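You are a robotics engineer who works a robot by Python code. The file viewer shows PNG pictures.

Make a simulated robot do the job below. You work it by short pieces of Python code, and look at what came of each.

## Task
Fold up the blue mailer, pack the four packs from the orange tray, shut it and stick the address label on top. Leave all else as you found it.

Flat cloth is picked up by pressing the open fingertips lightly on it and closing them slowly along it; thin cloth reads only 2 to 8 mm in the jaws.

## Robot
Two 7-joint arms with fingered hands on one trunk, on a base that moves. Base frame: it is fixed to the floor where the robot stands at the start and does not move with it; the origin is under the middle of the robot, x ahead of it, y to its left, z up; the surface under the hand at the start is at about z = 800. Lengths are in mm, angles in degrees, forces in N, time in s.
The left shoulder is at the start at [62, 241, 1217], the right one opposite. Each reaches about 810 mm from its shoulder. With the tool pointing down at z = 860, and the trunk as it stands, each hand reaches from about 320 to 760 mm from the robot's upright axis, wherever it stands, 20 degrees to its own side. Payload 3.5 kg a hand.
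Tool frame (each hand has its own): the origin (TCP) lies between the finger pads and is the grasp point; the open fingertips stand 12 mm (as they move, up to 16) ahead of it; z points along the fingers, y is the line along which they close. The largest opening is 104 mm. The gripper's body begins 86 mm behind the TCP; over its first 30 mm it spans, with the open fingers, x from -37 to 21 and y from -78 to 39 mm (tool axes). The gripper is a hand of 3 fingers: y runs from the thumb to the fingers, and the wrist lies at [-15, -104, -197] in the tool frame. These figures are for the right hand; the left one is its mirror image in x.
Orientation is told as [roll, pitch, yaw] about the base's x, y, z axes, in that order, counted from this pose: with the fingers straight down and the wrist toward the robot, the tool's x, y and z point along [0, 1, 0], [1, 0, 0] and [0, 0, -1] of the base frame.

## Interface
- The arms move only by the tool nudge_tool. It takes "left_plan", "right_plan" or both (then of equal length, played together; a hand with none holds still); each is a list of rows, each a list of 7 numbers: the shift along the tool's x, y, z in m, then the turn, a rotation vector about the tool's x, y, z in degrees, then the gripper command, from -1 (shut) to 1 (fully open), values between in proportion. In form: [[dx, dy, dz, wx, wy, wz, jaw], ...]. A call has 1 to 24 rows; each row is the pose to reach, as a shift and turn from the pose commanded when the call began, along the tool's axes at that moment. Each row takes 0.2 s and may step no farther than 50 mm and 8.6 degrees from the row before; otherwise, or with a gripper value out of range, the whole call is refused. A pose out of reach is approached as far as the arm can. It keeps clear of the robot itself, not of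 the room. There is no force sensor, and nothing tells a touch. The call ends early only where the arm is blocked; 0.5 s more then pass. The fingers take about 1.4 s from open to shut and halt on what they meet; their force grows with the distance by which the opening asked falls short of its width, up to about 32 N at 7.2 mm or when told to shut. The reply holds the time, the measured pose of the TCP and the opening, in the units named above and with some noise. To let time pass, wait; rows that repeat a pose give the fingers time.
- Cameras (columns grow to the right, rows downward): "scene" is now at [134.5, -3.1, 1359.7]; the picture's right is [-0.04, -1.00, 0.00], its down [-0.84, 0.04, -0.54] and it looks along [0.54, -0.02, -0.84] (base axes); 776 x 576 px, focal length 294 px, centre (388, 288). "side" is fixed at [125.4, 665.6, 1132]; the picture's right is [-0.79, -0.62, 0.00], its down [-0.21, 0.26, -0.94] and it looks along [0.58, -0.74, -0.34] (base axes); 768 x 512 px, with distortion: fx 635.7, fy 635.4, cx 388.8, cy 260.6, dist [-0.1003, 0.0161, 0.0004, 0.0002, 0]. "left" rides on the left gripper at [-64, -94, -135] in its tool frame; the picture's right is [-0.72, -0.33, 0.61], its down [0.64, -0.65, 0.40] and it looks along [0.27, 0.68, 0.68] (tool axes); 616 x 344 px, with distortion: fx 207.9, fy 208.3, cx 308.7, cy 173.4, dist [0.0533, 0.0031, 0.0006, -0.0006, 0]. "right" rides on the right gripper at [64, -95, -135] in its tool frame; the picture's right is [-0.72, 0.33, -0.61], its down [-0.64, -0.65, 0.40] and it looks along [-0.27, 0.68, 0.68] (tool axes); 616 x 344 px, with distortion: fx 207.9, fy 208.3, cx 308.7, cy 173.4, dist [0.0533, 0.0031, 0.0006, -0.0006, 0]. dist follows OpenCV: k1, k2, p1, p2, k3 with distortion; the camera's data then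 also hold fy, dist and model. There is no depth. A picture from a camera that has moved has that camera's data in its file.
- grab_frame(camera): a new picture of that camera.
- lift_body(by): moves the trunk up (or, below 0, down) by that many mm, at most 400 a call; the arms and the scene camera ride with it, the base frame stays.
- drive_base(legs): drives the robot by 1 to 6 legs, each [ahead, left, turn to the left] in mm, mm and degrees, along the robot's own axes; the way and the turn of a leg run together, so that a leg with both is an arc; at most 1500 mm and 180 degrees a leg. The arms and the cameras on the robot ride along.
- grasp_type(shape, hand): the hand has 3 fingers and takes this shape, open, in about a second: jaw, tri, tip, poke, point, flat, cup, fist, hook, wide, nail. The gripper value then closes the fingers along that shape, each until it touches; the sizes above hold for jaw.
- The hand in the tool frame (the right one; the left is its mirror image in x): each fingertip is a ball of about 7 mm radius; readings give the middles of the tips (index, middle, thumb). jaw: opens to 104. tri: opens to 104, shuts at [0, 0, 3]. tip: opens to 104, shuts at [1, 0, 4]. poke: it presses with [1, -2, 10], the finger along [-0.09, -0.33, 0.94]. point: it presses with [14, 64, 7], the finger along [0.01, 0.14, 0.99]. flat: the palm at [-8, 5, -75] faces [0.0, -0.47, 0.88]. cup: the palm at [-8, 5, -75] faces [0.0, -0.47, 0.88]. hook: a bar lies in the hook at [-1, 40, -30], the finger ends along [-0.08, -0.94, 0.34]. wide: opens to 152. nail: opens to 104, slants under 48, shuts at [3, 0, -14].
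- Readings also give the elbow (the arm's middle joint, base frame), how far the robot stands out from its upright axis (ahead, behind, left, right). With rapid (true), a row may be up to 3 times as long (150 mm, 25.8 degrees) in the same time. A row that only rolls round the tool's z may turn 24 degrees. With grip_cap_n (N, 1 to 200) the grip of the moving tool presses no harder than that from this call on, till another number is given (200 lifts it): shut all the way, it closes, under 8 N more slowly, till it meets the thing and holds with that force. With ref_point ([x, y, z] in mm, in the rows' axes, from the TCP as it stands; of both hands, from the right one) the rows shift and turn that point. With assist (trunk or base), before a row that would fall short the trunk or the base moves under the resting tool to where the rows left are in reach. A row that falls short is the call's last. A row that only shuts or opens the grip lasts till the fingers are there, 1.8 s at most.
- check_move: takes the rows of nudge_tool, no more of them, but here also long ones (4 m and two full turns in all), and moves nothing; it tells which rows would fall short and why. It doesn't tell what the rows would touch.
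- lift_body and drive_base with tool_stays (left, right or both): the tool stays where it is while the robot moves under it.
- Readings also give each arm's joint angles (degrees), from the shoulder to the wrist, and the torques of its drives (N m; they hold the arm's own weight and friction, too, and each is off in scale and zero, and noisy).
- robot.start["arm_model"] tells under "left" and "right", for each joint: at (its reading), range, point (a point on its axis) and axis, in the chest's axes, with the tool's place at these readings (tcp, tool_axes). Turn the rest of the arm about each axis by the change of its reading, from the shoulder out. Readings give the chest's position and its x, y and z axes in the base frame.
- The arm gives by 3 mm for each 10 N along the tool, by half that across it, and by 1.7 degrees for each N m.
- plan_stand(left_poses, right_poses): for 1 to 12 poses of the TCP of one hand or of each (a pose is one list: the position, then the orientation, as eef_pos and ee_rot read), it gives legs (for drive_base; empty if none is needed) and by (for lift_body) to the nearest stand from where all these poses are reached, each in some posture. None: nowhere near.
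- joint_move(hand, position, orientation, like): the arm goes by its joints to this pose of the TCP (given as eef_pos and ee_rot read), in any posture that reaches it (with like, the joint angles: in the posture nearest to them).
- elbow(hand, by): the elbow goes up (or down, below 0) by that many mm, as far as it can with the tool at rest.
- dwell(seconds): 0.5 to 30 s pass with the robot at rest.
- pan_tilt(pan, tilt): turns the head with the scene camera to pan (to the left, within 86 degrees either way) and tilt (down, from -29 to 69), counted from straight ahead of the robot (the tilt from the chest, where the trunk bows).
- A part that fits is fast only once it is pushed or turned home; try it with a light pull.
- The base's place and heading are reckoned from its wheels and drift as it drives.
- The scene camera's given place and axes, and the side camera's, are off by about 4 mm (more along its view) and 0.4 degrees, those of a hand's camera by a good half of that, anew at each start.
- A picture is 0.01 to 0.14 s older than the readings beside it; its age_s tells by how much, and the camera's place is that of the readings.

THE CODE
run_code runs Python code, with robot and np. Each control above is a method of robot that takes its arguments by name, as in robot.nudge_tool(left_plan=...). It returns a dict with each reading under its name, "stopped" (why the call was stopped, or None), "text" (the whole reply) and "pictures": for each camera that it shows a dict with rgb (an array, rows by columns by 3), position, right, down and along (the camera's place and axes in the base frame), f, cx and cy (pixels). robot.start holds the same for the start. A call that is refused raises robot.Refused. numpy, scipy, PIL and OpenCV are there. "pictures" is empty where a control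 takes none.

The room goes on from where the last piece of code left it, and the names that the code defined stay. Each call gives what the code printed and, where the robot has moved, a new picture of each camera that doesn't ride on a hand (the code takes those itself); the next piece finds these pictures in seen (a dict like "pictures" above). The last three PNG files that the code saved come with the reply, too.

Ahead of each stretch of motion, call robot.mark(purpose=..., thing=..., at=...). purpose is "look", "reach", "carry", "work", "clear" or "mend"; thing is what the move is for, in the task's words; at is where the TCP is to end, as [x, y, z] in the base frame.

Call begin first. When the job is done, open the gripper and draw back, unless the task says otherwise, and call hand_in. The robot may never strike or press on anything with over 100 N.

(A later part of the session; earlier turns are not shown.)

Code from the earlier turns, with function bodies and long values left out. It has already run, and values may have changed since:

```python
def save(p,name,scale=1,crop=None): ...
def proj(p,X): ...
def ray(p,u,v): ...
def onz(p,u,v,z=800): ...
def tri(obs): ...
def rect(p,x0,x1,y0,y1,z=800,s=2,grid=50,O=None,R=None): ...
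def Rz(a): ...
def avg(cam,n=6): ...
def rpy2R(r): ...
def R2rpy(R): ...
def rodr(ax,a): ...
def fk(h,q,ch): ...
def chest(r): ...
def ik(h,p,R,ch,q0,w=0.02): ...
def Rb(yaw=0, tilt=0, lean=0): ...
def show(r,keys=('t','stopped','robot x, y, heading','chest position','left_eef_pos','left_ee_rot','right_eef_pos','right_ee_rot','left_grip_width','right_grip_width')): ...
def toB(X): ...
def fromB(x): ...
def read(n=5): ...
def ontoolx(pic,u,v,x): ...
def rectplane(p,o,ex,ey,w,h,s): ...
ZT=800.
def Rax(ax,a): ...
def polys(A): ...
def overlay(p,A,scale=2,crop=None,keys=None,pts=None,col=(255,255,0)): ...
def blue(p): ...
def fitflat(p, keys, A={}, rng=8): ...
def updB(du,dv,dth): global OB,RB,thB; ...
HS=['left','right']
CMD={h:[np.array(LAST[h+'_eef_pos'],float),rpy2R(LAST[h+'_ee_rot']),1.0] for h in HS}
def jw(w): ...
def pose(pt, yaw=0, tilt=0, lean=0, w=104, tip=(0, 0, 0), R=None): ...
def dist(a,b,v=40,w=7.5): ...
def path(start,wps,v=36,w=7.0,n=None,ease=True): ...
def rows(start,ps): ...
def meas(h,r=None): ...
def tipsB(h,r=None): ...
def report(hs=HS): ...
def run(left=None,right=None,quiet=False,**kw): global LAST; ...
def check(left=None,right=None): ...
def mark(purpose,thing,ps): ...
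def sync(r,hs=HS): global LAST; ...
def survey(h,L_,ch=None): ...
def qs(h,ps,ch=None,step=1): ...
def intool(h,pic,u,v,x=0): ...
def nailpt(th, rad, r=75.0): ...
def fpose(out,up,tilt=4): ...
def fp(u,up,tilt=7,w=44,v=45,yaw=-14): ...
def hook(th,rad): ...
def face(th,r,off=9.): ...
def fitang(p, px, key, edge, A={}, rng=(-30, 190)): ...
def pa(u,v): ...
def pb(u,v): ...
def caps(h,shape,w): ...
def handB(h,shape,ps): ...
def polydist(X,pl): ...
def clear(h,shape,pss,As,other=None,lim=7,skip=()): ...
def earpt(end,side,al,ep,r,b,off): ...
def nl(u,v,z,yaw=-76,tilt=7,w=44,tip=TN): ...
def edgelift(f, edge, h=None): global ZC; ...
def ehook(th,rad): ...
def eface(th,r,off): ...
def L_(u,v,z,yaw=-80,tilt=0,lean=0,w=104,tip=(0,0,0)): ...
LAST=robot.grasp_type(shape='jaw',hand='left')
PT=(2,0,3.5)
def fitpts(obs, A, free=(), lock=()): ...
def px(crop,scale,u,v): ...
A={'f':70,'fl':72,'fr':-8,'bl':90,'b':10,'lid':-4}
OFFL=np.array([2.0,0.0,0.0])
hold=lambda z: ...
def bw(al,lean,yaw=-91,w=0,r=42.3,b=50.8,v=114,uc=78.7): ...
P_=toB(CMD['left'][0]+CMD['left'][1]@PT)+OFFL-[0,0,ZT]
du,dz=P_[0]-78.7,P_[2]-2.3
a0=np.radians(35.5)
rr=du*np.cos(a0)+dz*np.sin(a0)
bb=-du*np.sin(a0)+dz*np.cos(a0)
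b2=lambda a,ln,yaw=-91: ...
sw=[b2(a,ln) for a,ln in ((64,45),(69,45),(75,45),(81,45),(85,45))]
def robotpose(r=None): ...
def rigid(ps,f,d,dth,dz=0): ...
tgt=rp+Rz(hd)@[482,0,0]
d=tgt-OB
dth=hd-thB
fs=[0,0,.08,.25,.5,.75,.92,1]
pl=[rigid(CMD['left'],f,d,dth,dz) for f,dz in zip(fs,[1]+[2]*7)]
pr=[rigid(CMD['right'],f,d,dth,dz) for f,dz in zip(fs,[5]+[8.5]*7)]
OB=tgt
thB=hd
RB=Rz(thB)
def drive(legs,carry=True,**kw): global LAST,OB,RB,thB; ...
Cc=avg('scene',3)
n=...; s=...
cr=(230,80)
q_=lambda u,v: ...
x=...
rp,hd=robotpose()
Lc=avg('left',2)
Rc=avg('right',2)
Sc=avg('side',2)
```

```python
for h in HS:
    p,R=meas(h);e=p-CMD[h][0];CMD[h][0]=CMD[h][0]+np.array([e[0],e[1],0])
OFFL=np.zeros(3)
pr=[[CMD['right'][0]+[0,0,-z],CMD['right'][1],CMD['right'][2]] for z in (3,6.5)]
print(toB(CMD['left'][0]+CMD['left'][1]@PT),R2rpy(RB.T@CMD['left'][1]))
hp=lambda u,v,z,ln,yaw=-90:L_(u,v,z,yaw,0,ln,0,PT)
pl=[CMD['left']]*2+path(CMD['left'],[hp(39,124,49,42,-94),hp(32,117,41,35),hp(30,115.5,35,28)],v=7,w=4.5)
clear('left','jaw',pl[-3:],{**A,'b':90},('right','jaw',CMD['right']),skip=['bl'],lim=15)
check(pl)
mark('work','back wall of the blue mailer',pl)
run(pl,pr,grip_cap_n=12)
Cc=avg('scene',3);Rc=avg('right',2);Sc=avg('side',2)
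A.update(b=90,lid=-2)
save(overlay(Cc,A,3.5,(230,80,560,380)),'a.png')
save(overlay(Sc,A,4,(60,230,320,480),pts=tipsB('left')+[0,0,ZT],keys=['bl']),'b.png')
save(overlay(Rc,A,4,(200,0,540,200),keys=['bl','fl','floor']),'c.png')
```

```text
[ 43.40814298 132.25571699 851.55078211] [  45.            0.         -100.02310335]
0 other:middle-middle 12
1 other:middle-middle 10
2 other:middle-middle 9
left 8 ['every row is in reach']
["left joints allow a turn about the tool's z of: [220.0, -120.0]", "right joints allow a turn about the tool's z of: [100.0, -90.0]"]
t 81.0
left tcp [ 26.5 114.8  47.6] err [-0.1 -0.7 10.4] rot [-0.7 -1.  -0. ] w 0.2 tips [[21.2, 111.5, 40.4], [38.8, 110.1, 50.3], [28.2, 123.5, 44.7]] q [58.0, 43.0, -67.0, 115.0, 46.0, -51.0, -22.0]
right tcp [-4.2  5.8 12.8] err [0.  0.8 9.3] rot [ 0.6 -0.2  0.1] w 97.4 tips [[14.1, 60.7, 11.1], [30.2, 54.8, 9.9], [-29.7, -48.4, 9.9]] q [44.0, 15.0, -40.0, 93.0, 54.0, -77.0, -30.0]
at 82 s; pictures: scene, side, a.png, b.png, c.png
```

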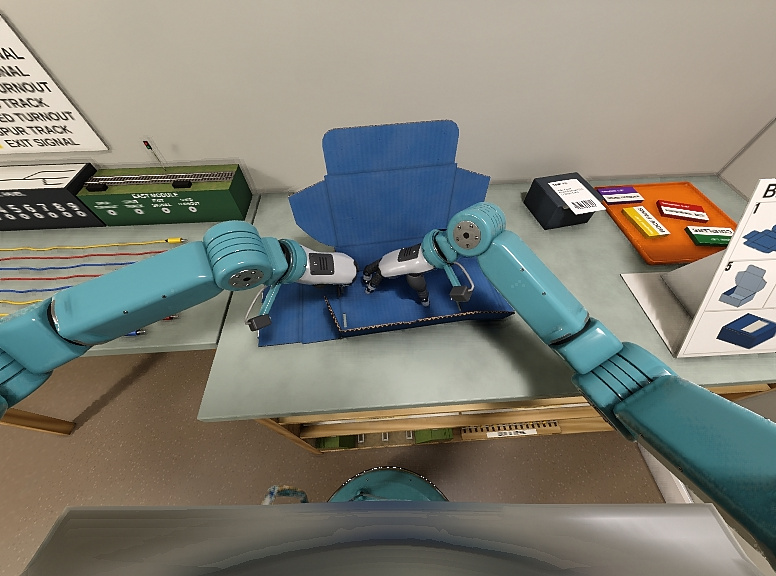

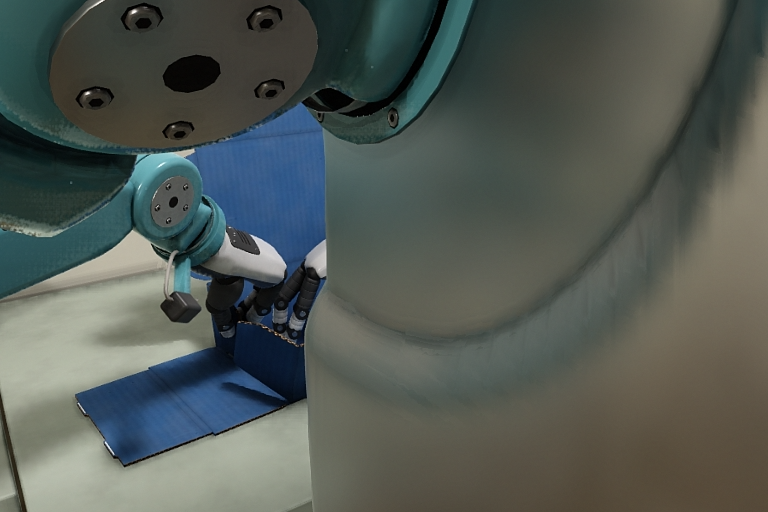

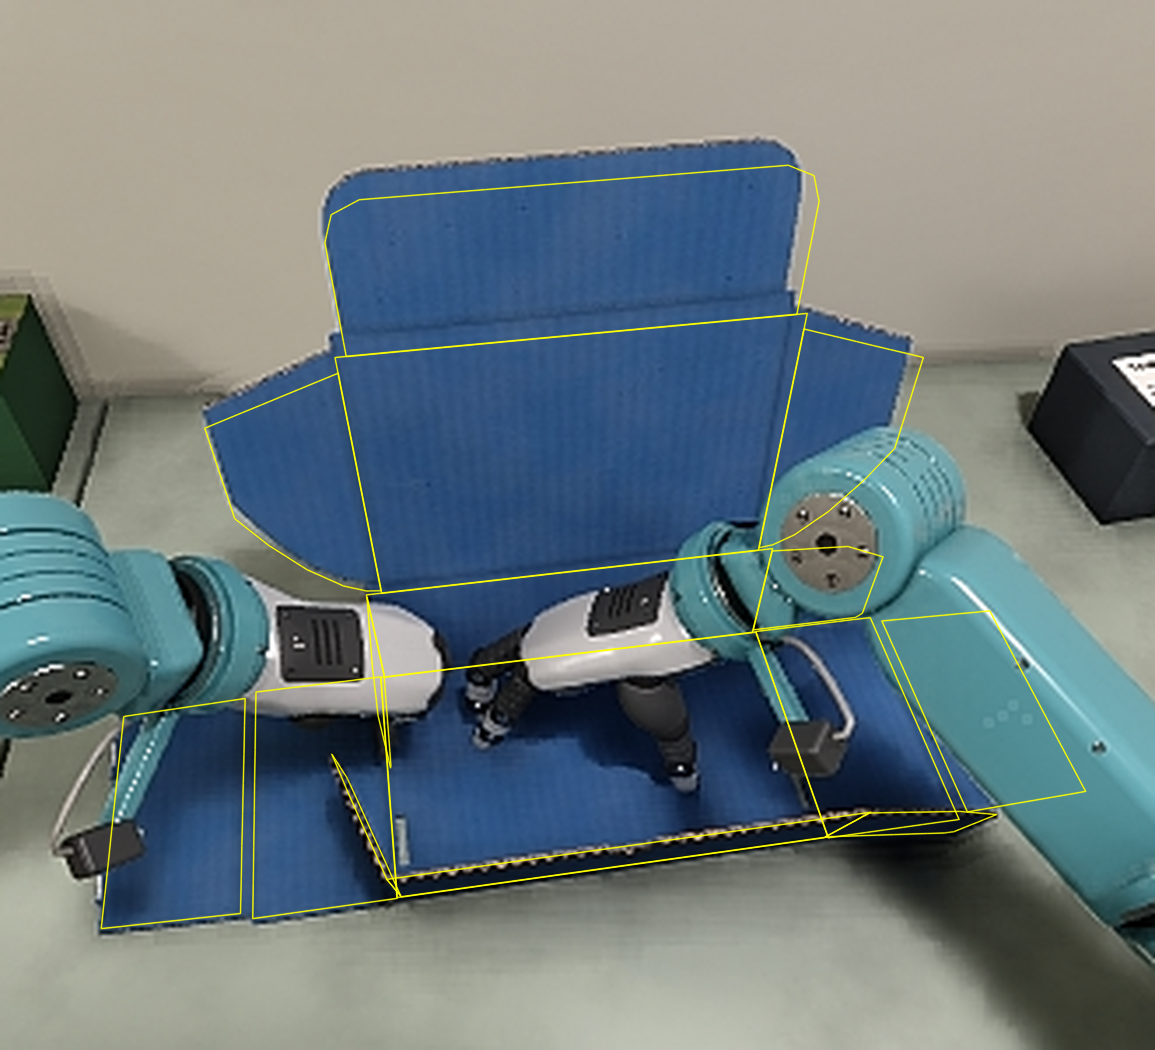

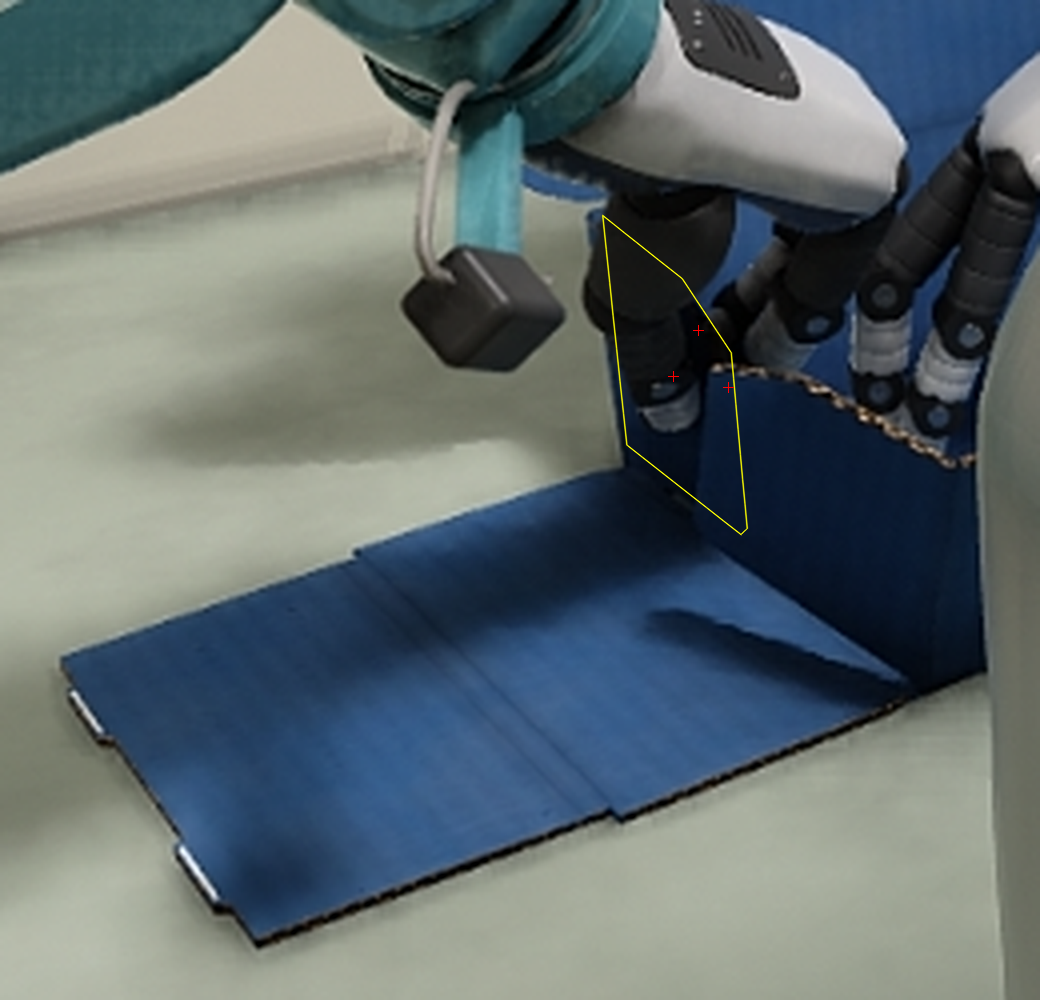

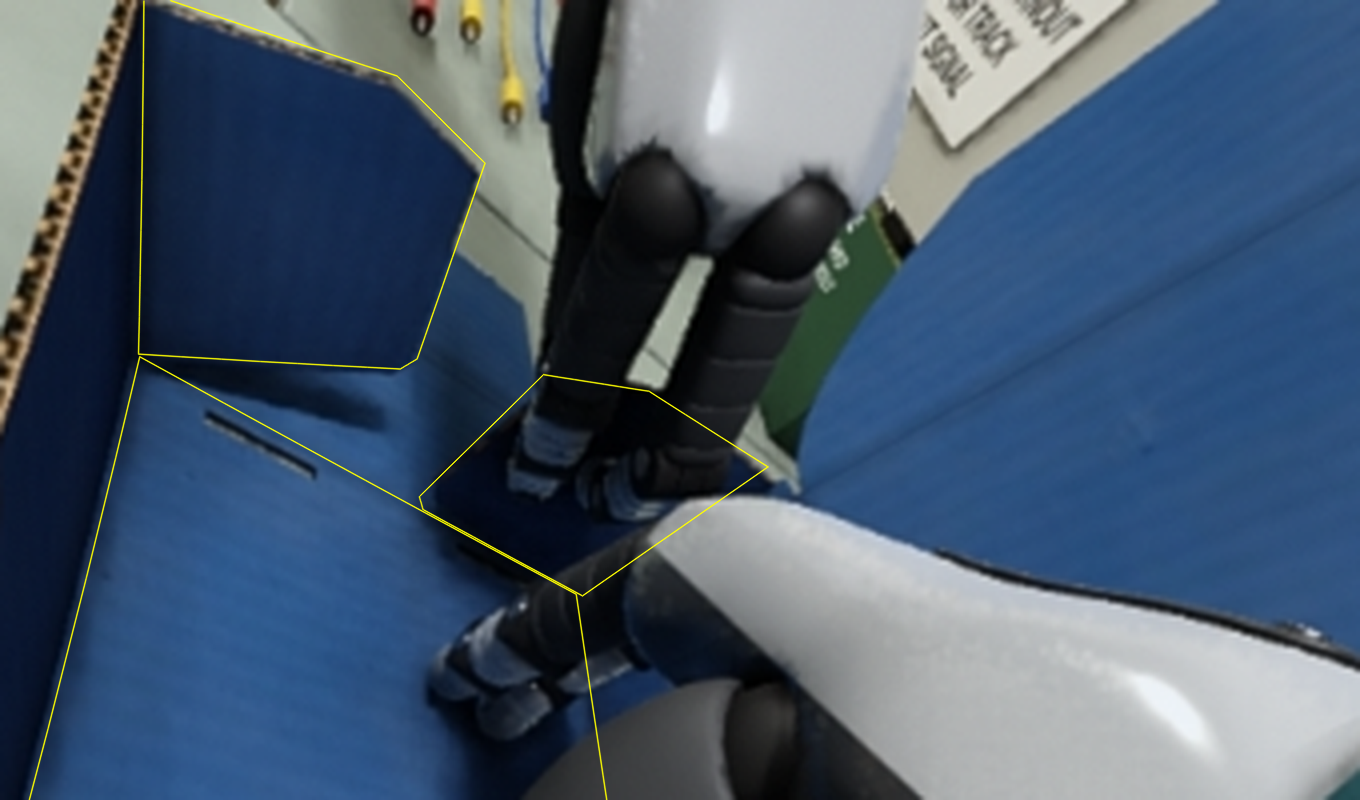

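```python
x=fitpts([(Cc,q_(100,931),'il',1),(Cc,q_(252,921),'ol',1),(Cc,q_(331,335),'lid',2),(Cc,q_(795,292),'lid',1),(Cc,q_(204,407),'dl',6),(Cc,q_(911,339),'dr',6),(Cc,q_(366,592),'b',2),(Cc,q_(386,880),'f',2),(Cc,q_(998,815),'fr',3)],A,free=['b','lid','f','fr'])
Lc=avg('left',3)
def bright(p,g=0.55): return {**p,'rgb':(255*(p['rgb']/255.)**g).astype(np.uint8)}
save(overlay(bright(Rc),A,8,(270,60,420,180),keys=['x']),'a.png')
save(overlay(bright(Lc),{**A,'b':90},4,(220,60,500,300),keys=['bl','floor']),'b.png')
```

```text
fit [-1.2  0.4  0. ] {'b': np.float64(86.7), 'lid': np.float64(-5.3), 'f': np.float64(70.8), 'fr': np.float64(-6.0)} res [0.1, 0.1, 0.0, -0.0, 0.6, -0.1, -0.5, 0.1, 0.6, 0.4, -0.3, 0.3, -0.2, -0.2, 0.0, 0.0, -0.4, 0.1]
at 82 s; pictures: a.png, b.png
```

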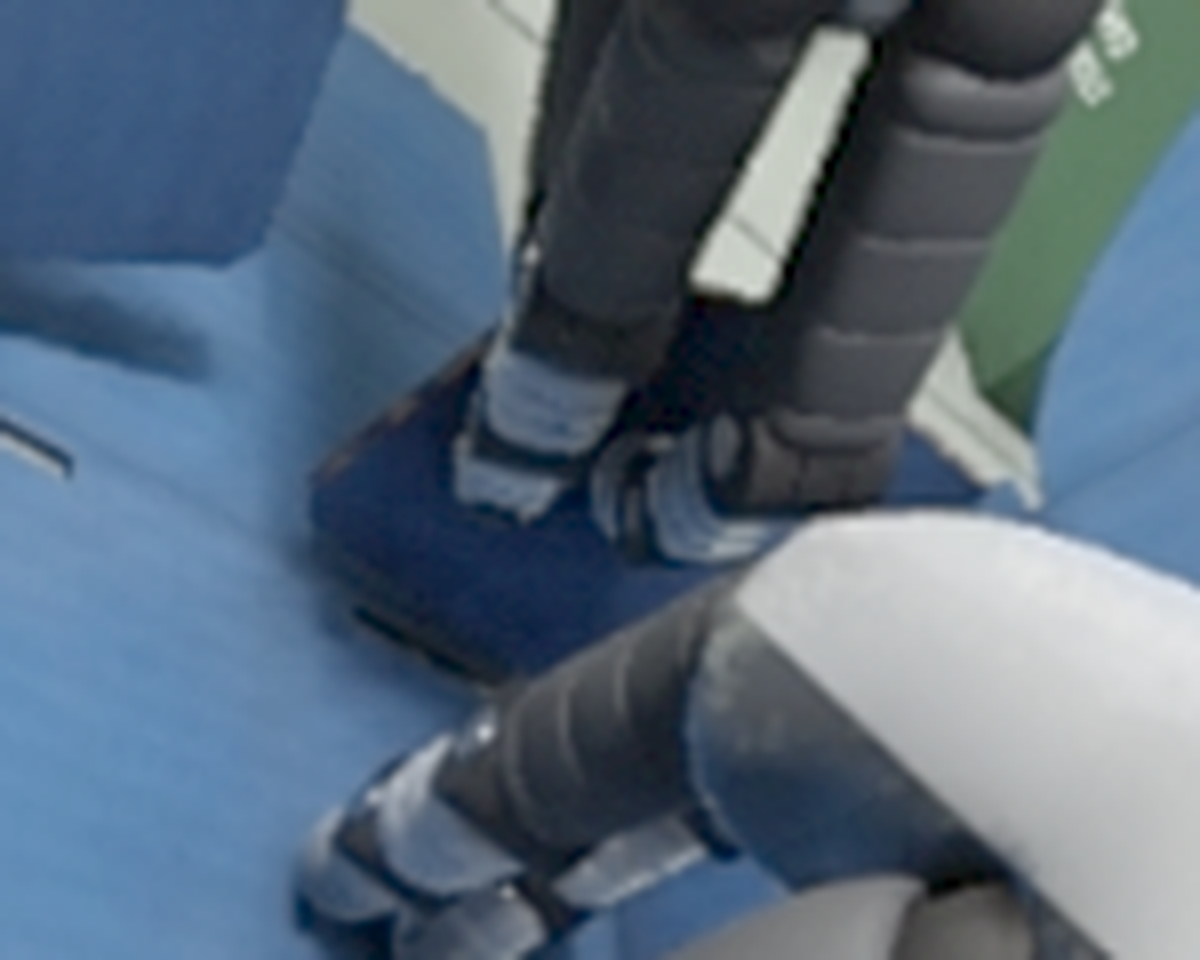

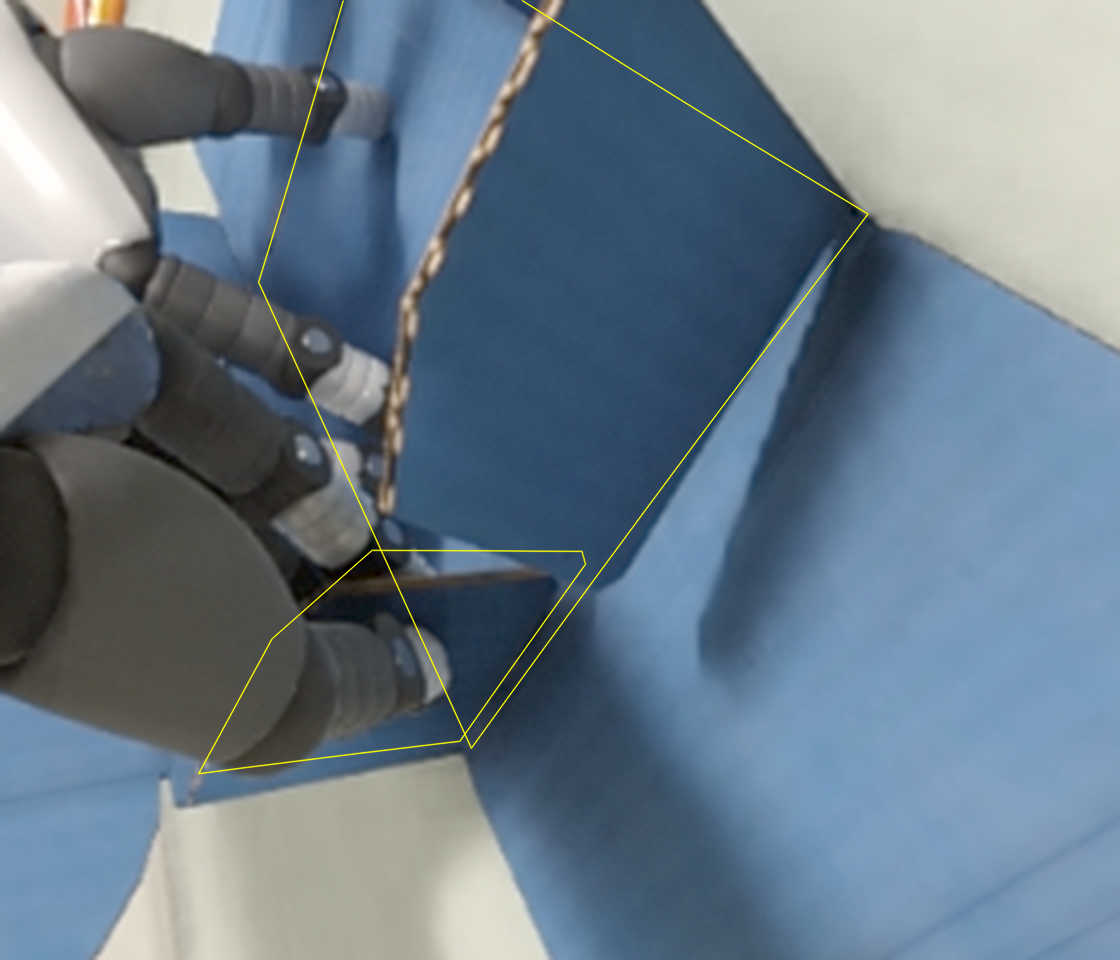

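```python
updB(-1.2,0.4,0)
A={'f':70.8,'fl':73,'fr':-6,'bl':90,'b':90,'lid':-5}
OFFR=np.zeros(3)
def R_(u,v,z,yaw=80,tilt=0,lean=0,w=104,tip=(0,0,0)): return pose(np.array([u,v,z])-OFFR,yaw,tilt,lean,w=w,tip=tip)
TI=(1,57.5,3.5)
def mind(h,shape,ps,A,skipparts=(),skip=()):
    X,r_,nm=handB(h,shape,ps);out=[]
    for k,pl in polys(A).items():
        d=polydist(X,pl)-r_
        if k in skip: d=np.where(np.isin(nm,skipparts),99,d)
        j=d.argmin();out.append((round(d[j],1),k,nm[j]))
    return min(out)
epsb=[0,18,38,60,82,102,120,136]
for yaw,tilt,lean in [(0,-20,25),(20,-20,25),(0,-20,-25),(20,-20,-25),(10,-18,-32),(30,-20,-35)]:
    ps=[R_(*earpt('b',-1,90,e,46,60,9),yaw,tilt,lean,tip=TI) for e in epsb]
    print(yaw,tilt,lean,[mind('right','nail',p,{**A,'br':e},('index','indextip'),('br',)) for p,e in zip(ps,epsb)])
    survey('right',[('a',ps[0]),('b',ps[-1])])
```

```text
B [581.4 180.2   0. ] -11.48
0 -20 25 [(np.float64(15.3), 'br', np.str_('middle')), (np.float64(16.4), 'br', np.str_('middle')), (np.float64(19.2), 'br', np.str_('middle')), (np.float64(22.4), 'fr', np.str_('thumbtip')), (np.float64(13.2), 'fr', np.str_('thumbtip')), (np.float64(8.5), 'f', np.str_('thumbtip')), (np.float64(10.6), 'f', np.str_('thumbtip')), (np.float64(16.5), 'f', np.str_('thumbtip'))]
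right a [ 49.  24. -18.  86.  51. -95.  25.] 0.0 0.0 elbow [-266. -296.  162.] wrist [  -7. -277.  267.]
right b [  38.   13.  -17.  107.   39. -104.   36.] 0.0 0.0 elbow [-291. -237.  114.] wrist [ -64. -181.  267.]
20 -20 25 [(np.float64(16.4), 'dr', np.str_('palm')), (np.float64(15.2), 'dr', np.str_('palm')), (np.float64(21.2), 'dr', np.str_('palm')), (np.float64(27.5), 'br', np.str_('middle')), (np.float64(22.4), 'fr', np.str_('thumbtip')), (np.float64(17.8), 'fr', np.str_('thumbtip')), (np.float64(18.1), 'fr', np.str_('thumbtip')), (np.float64(20.6), 'dr', np.str_('palm'))]
right a [ 58.  25. -25.  70.  62. -95.   1.] 0.0 0.0 elbow [-239. -305.  198.] wrist [  32. -303.  267.]
right b [  46.   21.  -24.   95.   56. -100.   19.] 0.0 0.0 elbow [-268. -277.  148.] wrist [ -25. -206.  267.]
0 -20 -25 [(np.float64(-12.8), 'dr', np.str_('palm')), (np.float64(-4.2), 'dr', np.str_('palm')), (np.float64(14.4), 'br', np.str_('middle')), (np.float64(16.1), 'br', np.str_('middle')), (np.float64(13.9), 'fr', np.str_('thumbtip')), (np.float64(9.4), 'f', np.str_('thumbtip')), (np.float64(11.4), 'f', np.str_('thumbtip')), (np.float64(17.2), 'f', np.str_('thumbtip'))]
right a [  58.   16.  -43.   90.   16. -110.   14.] 0.0 0.0 elbow [-221. -251.  181.] wrist [  -3. -108.  280.]
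right b [  70.   16.  -71.  100.   36. -113.   46.] 0.0 0.0 elbow [-192. -252.  226.] wrist [-60. -11. 280.]
20 -20 -25 [(np.float64(-13.0), 'dr', np.str_('palm')), (np.float64(3.3), 'dr', np.str_('palm')), (np.float64(15.9), 'br', np.str_('middle')), (np.float64(17.4), 'br', np.str_('middle')), (np.float64(19.0), 'br', np.str_('middle')), (np.float64(18.2), 'fr', np.str_('thumbtip')), (np.float64(18.5), 'fr', np.str_('thumbtip')), (np.float64(22.0), 'br', np.str_('middle'))]
right a [  56.   23.  -42.   96.   24. -101.   -3.] 0.0 0.0 elbow [-240. -284.  179.] wrist [ -21. -142.  280.]
right b [  54.   16.  -52.  107.   20. -112.   12.] 0.0 0.0 elbow [-234. -246.  163.] wrist [-78. -45. 280.]
10 -18 -32 [(np.float64(-14.1), 'dr', np.str_('palm')), (np.float64(4.8), 'dr', np.str_('palm')), (np.float64(14.2), 'br', np.str_('middle')), (np.float64(15.9), 'br', np.str_('middle')), (np.float64(13.3), 'fr', np.str_('thumbtip')), (np.float64(9.4), 'fr', np.str_('thumbtip')), (np.float64(8.8), 'f', np.str_('thumbtip')), (np.float64(15.3), 'f', np.str_('thumbtip'))]
right a [  55.   19.  -46.   97.   12. -105.    5.] 0.0 0.0 elbow [-236. -265.  171.] wrist [ -28. -104.  268.]
right b [  67.   17.  -71.  105.   27. -113.   33.] 0.0 0.0 elbow [-202. -255.  210.] wrist [-85.  -7. 267.]
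30 -20 -35 [(np.float64(-4.0), 'dr', np.str_('palm')), (np.float64(13.5), 'br', np.str_('middle')), (np.float64(15.2), 'br', np.str_('middle')), (np.float64(16.8), 'br', np.str_('middle')), (np.float64(18.4), 'br', np.str_('middle')), (np.float64(20.1), 'br', np.str_('middle')), (np.float64(21.6), 'br', np.str_('middle')), (np.float64(22.7), 'br', np.str_('middle'))]
right a [ 53.  26. -45. 102.  19. -96. -13.] 0.0 0.0 elbow [-255. -297.  173.] wrist [ -46. -136.  266.]
right b [  51.   17.  -54.  112.   12. -109.   -2.] 0.0 0.0 elbow [-247. -251.  153.] wrist [-103.  -39.  266.]
at 82 s; pictures: none, as the robot has not moved
```

```python
TI=(6,58,3)
lns=[25,25,24,22,20,18,17,16]
swb=[R_(*earpt('b',-1,90,e,46,57,9),20,-20,ln,tip=TI) for e,ln in zip(epsb,lns)]
p0_,R0_,j0_=CMD['right']
up=[[p0_+[0,0,12],R0_,j0_]]
app=up+path(up[0],[R_(0,-15,62,66,-5,3),R_(10,-125,82,45,-14,16),R_(50,-218,56,24,-20,25,tip=TI),R_(84,-212,48,20,-20,25,tip=TI),R_(90,-190,48,20,-20,25,tip=TI)])
lh=[CMD['left'][0]+RB@np.array([-4,0,1.5]),CMD['left'][1],-1]
clear('right','jaw',app,A,('left','jaw',lh),lim=9)
print('sweep');clear('right','jaw',swb,[{**A,'br':e} for e in epsb],('left','jaw',lh),lim=9)
print(qs('right',app+swb,step=2));check(right=app+swb)
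```

```text
0 floor:thumbtip 2, table:thumbtip 5, other:index-middle 8
1 other:index-middle 5
4 lid:middle 7
5 b:middle 5, lid:middle -1
6 b:middle -1, lid:middle -8, dr:palm -2
7 b:middle 4, br:middle -3, dr:middle -10
8 br:middle -1
12 br:indextip 6
sweep
0 br:indextip 1
1 br:indextip 1
2 br:indextip 1
3 br:indextip 1
4 br:indextip 1
5 br:index 0
6 br:index -2
7 br:index -4
[[  45.   15.  -40.   93.   54.  -78.  -29.    0.]
 [  53.   14.  -40.   92.   58.  -89.  -25.    0.]
 [  55.   17.  -35.   89.   60.  -94.  -17.    0.]
 [  57.   21.  -31.   83.   63.  -98.  -12.    0.]
 [  56.   28.  -25.   78.   65.  -99.  -10.    0.]
 [  55.   31.  -21.   73.   66.  -99.   -5.    0.]
 [  60.   25.  -24.   66.   61.  -95.   -2.    0.]
 [  54.   27.  -23.   76.   62.  -96.    3.    0.]
 [  48.   29.  -23.   91.   61.  -98.   10.    0.]
 [  47.   27.  -27.   99.   56. -100.   17.    0.]
 [  50.   23.  -31.   98.   52. -100.   19.    0.]]
right 21 ['every row is in reach']
at 82 s; pictures: scene, side
```

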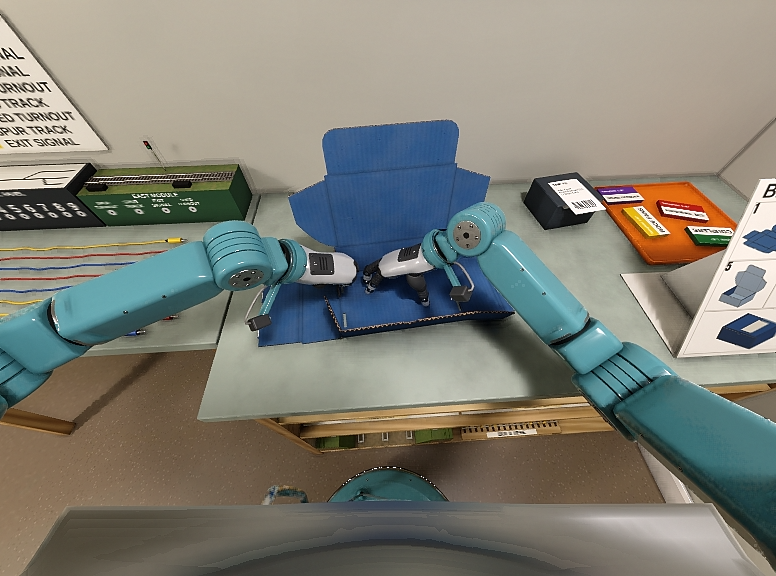

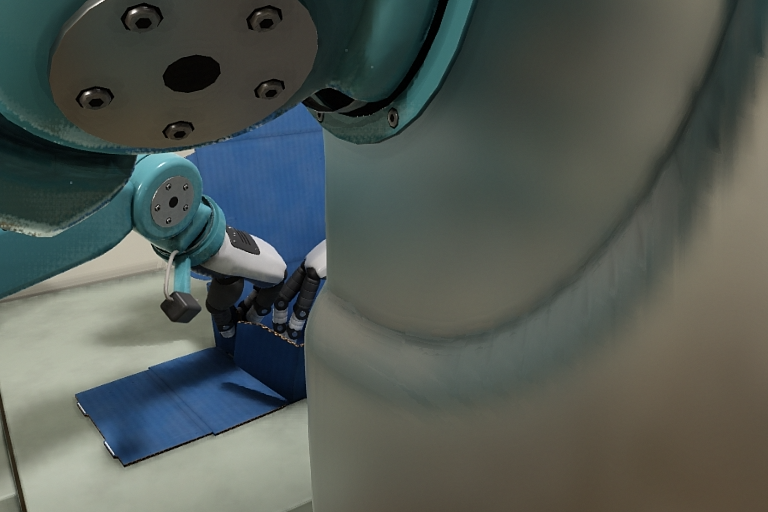

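```python
up=[[p0_+RB@np.array([0,0,10]),R0_,j0_],[p0_+RB@np.array([-2,-12,26]),R0_,j0_]]
app=up+path(up[1],[R_(-14,-50,62,62,-6,4),R_(-18,-150,80,42,-15,16),R_(42,-216,56,24,-20,24,tip=TI),R_(82,-214,48,20,-20,25,tip=TI),R_(90,-190,48,20,-20,25,tip=TI)])
clear('right','jaw',app,A,('left','jaw',lh),lim=9)
mark('work','back right ear of the blue mailer',swb)
run([lh],[CMD['right']],grip_cap_n=200,quiet=True)
run(right=app+swb)
Cc=avg('scene',2);Lc=avg('left',2);Rc=avg('right',2)
A['br']=138
save(overlay(Cc,A,3.5,(230,80,560,380)),'a.png')
save(overlay(Rc,A,2.3,keys=['br','b','floor']),'b.png')
```

```text
0 floor:thumbtip 0, table:thumbtip 3, other:middle-middle 9
1 other:index-middle 14
13 br:indextip 6
["left joints allow a turn about the tool's z of: [220.0, -120.0]", "right joints allow a turn about the tool's z of: [100.0, -90.0]"]
["right joints allow a turn about the tool's z of: [140.0, -90.0]"]
t 87.2
left tcp [ 29.7 120.5  43.2] err [5.9 5.4 4.5] rot [ 0.2 -0.9  0.9] w 0.2 tips [[26.7, 115.4, 36.5], [39.9, 120.9, 46.3], [26.3, 129.2, 37.9]] q [58.0, 44.0, -67.0, 116.0, 46.0, -52.0, -22.0]
right tcp [ -16.9 -111.3   74.6] err [ 1.8 -3.4  6.1] rot [ 1.7 -0.6 -0.2] w 98.8 tips [[31.2, -85.9, 54.6], [36.0, -101.1, 48.3], [-71.1, -131.7, 92.7]] q [50.0, 24.0, -30.0, 98.0, 54.0, -99.0, 19.0]
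at 87 s; pictures: scene, side, a.png, b.png
```

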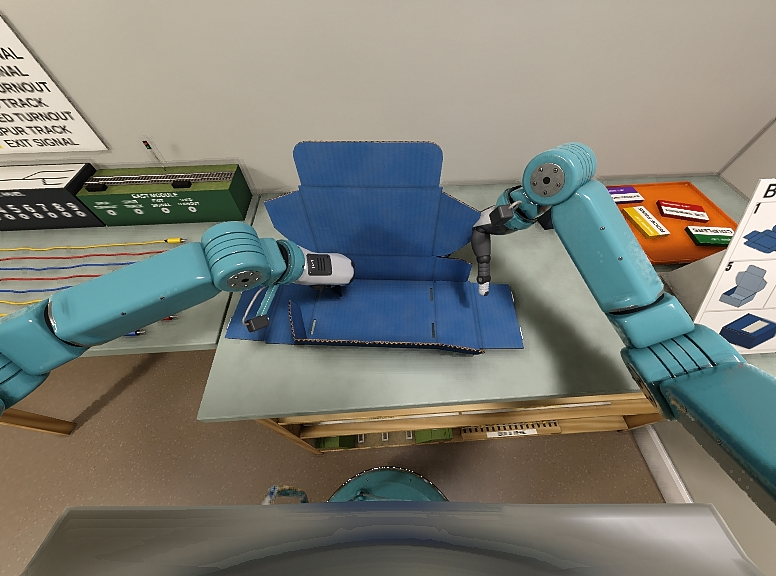

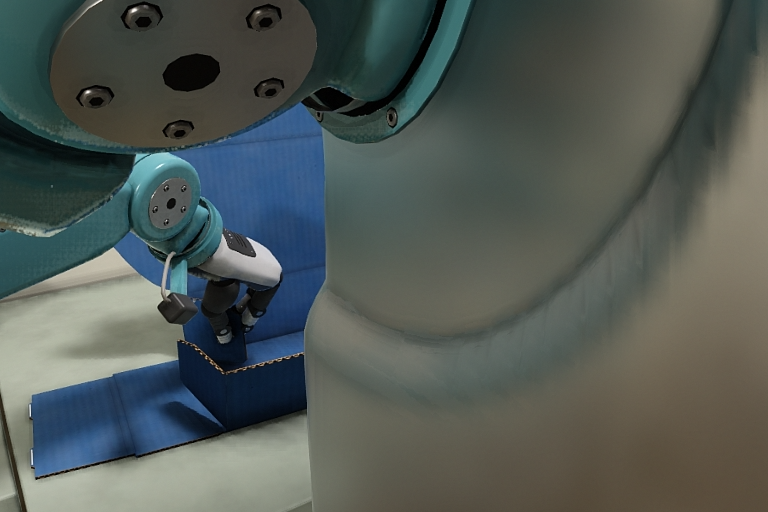

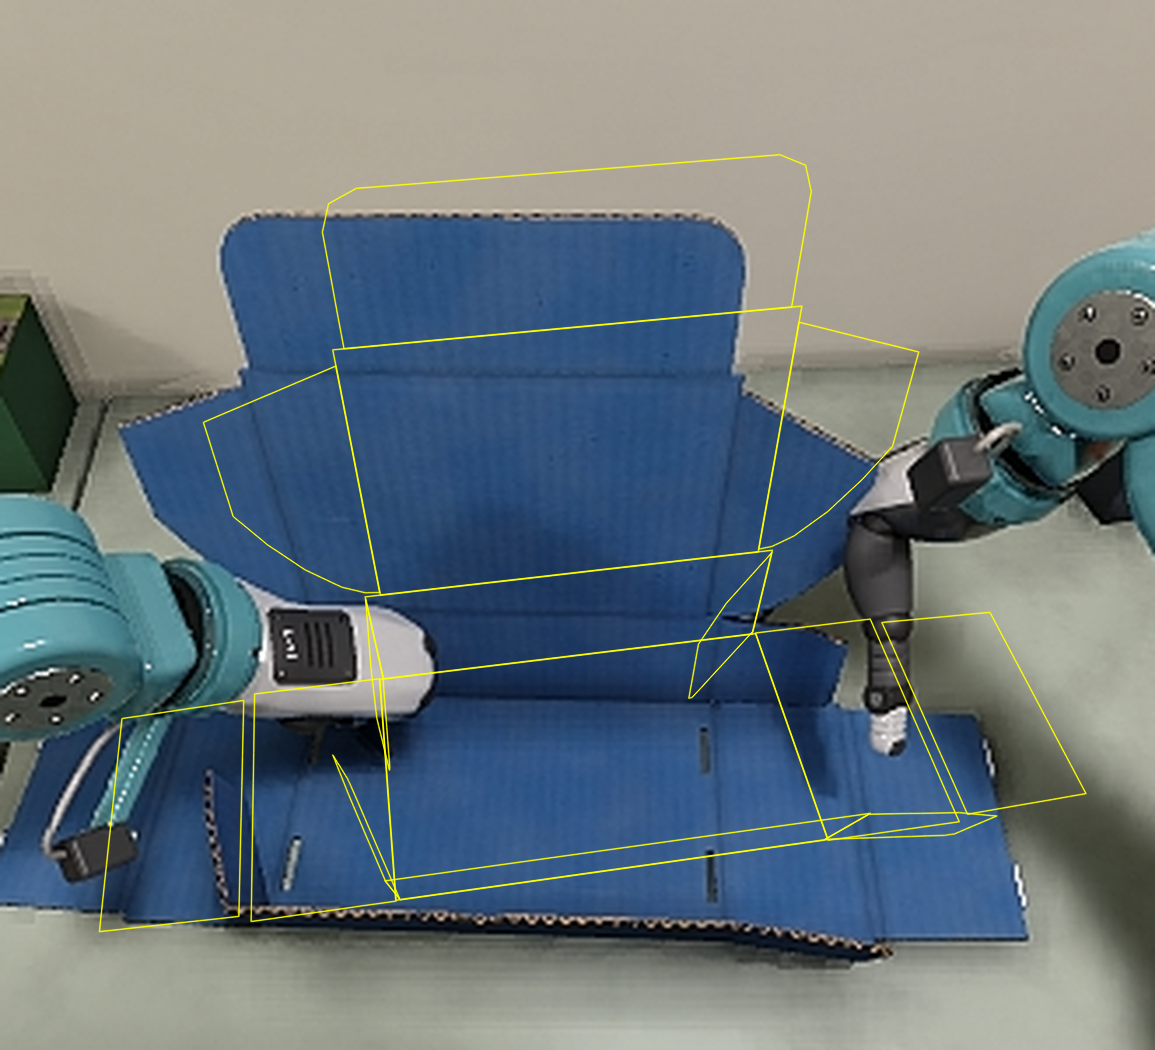

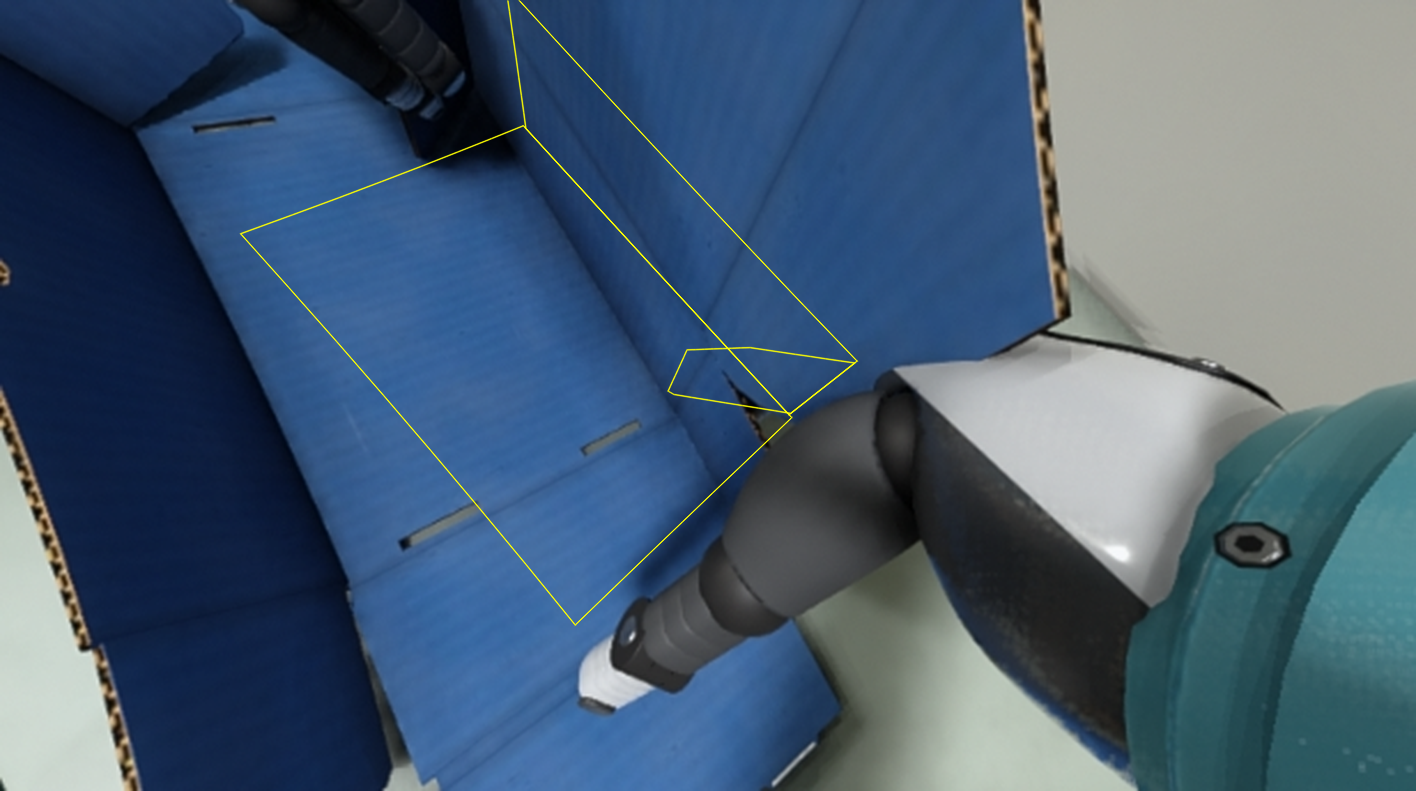

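```python
import inspect
print(A)
print(OB,thB,ZT)
print(CMD)
Cc=avg('scene',4)
save(Cc,'c.png',2)
Sc=avg('side',3)
save(Sc,'s.png',2)
```

```text
{'f': 70.8, 'fl': 73, 'fr': -6, 'bl': 90, 'b': 90, 'lid': -5, 'br': 138}
[581.36657222 180.23118708   0.        ] -11.476896648636568 800.0
{'left': [array([627.58359421, 288.29601201, 838.65137345]), array([[ 8.65293070e-01, -1.98972784e-01,  4.60084486e-01],
       [-1.75682540e-01, -9.80005016e-01, -9.34120637e-02],
       [ 4.69471563e-01,  1.38777878e-17, -8.82947593e-01]]), -1], 'right': [array([541.62725472,  78.15389019, 868.49295354]), array([[-0.04923448,  0.92931483, -0.36599169],
       [ 0.96461781,  0.13927015,  0.22386673],
       [ 0.25901439, -0.34202014, -0.90329052]]), 1.0]}
at 87 s; pictures: c.png, s.png
```

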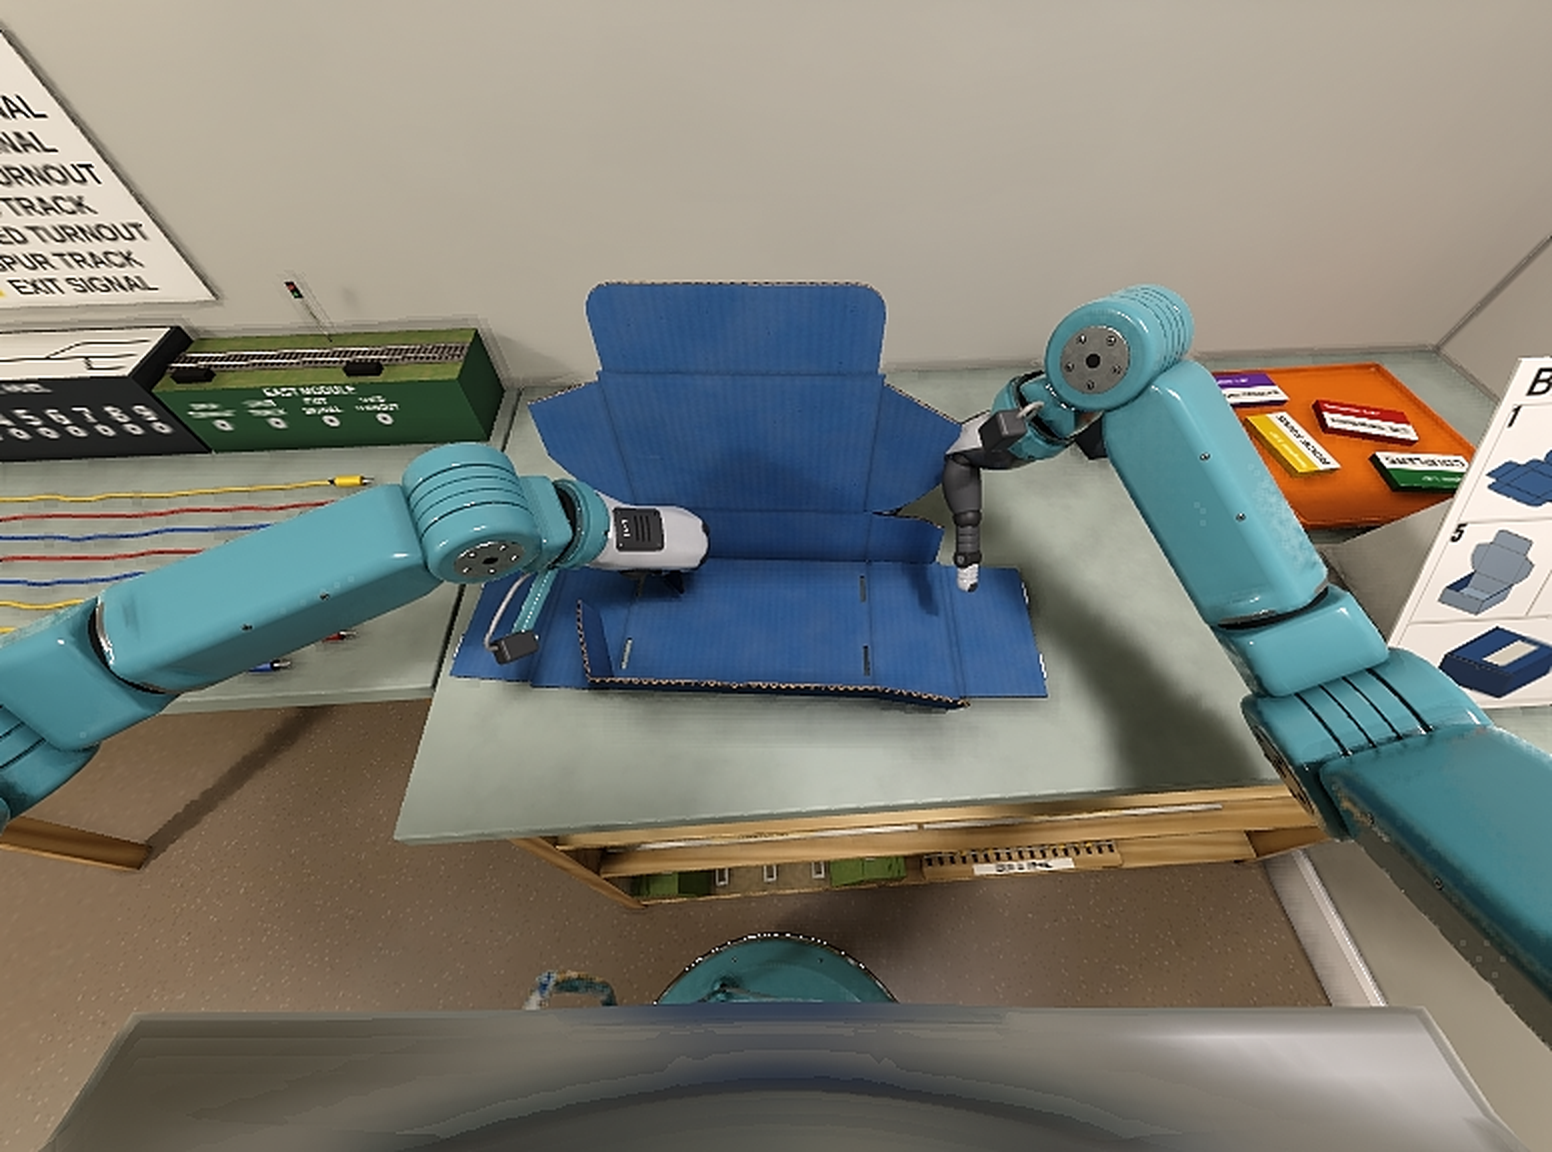

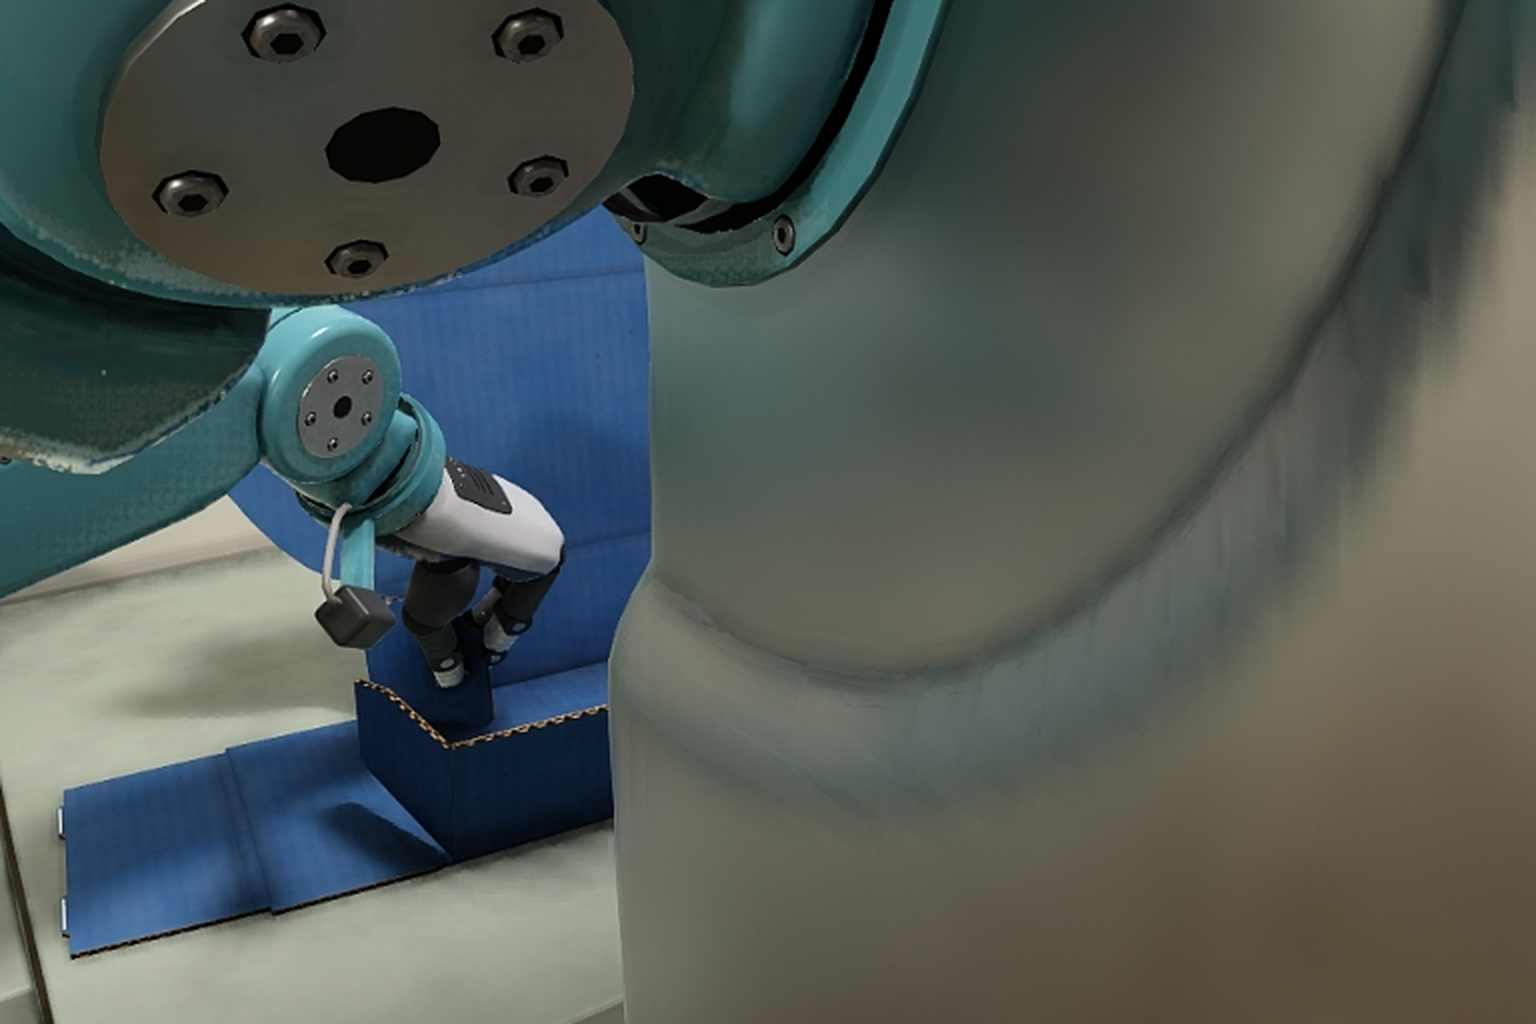

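```python
save(Cc,'c.png',5,(210,130,540,370))
Lc=avg('left',3);Rc=avg('right',3)
save(Lc,'l.png',2);save(Rc,'r.png',2)
```

```text
at 87 s; pictures: c.png, l.png, r.png
```

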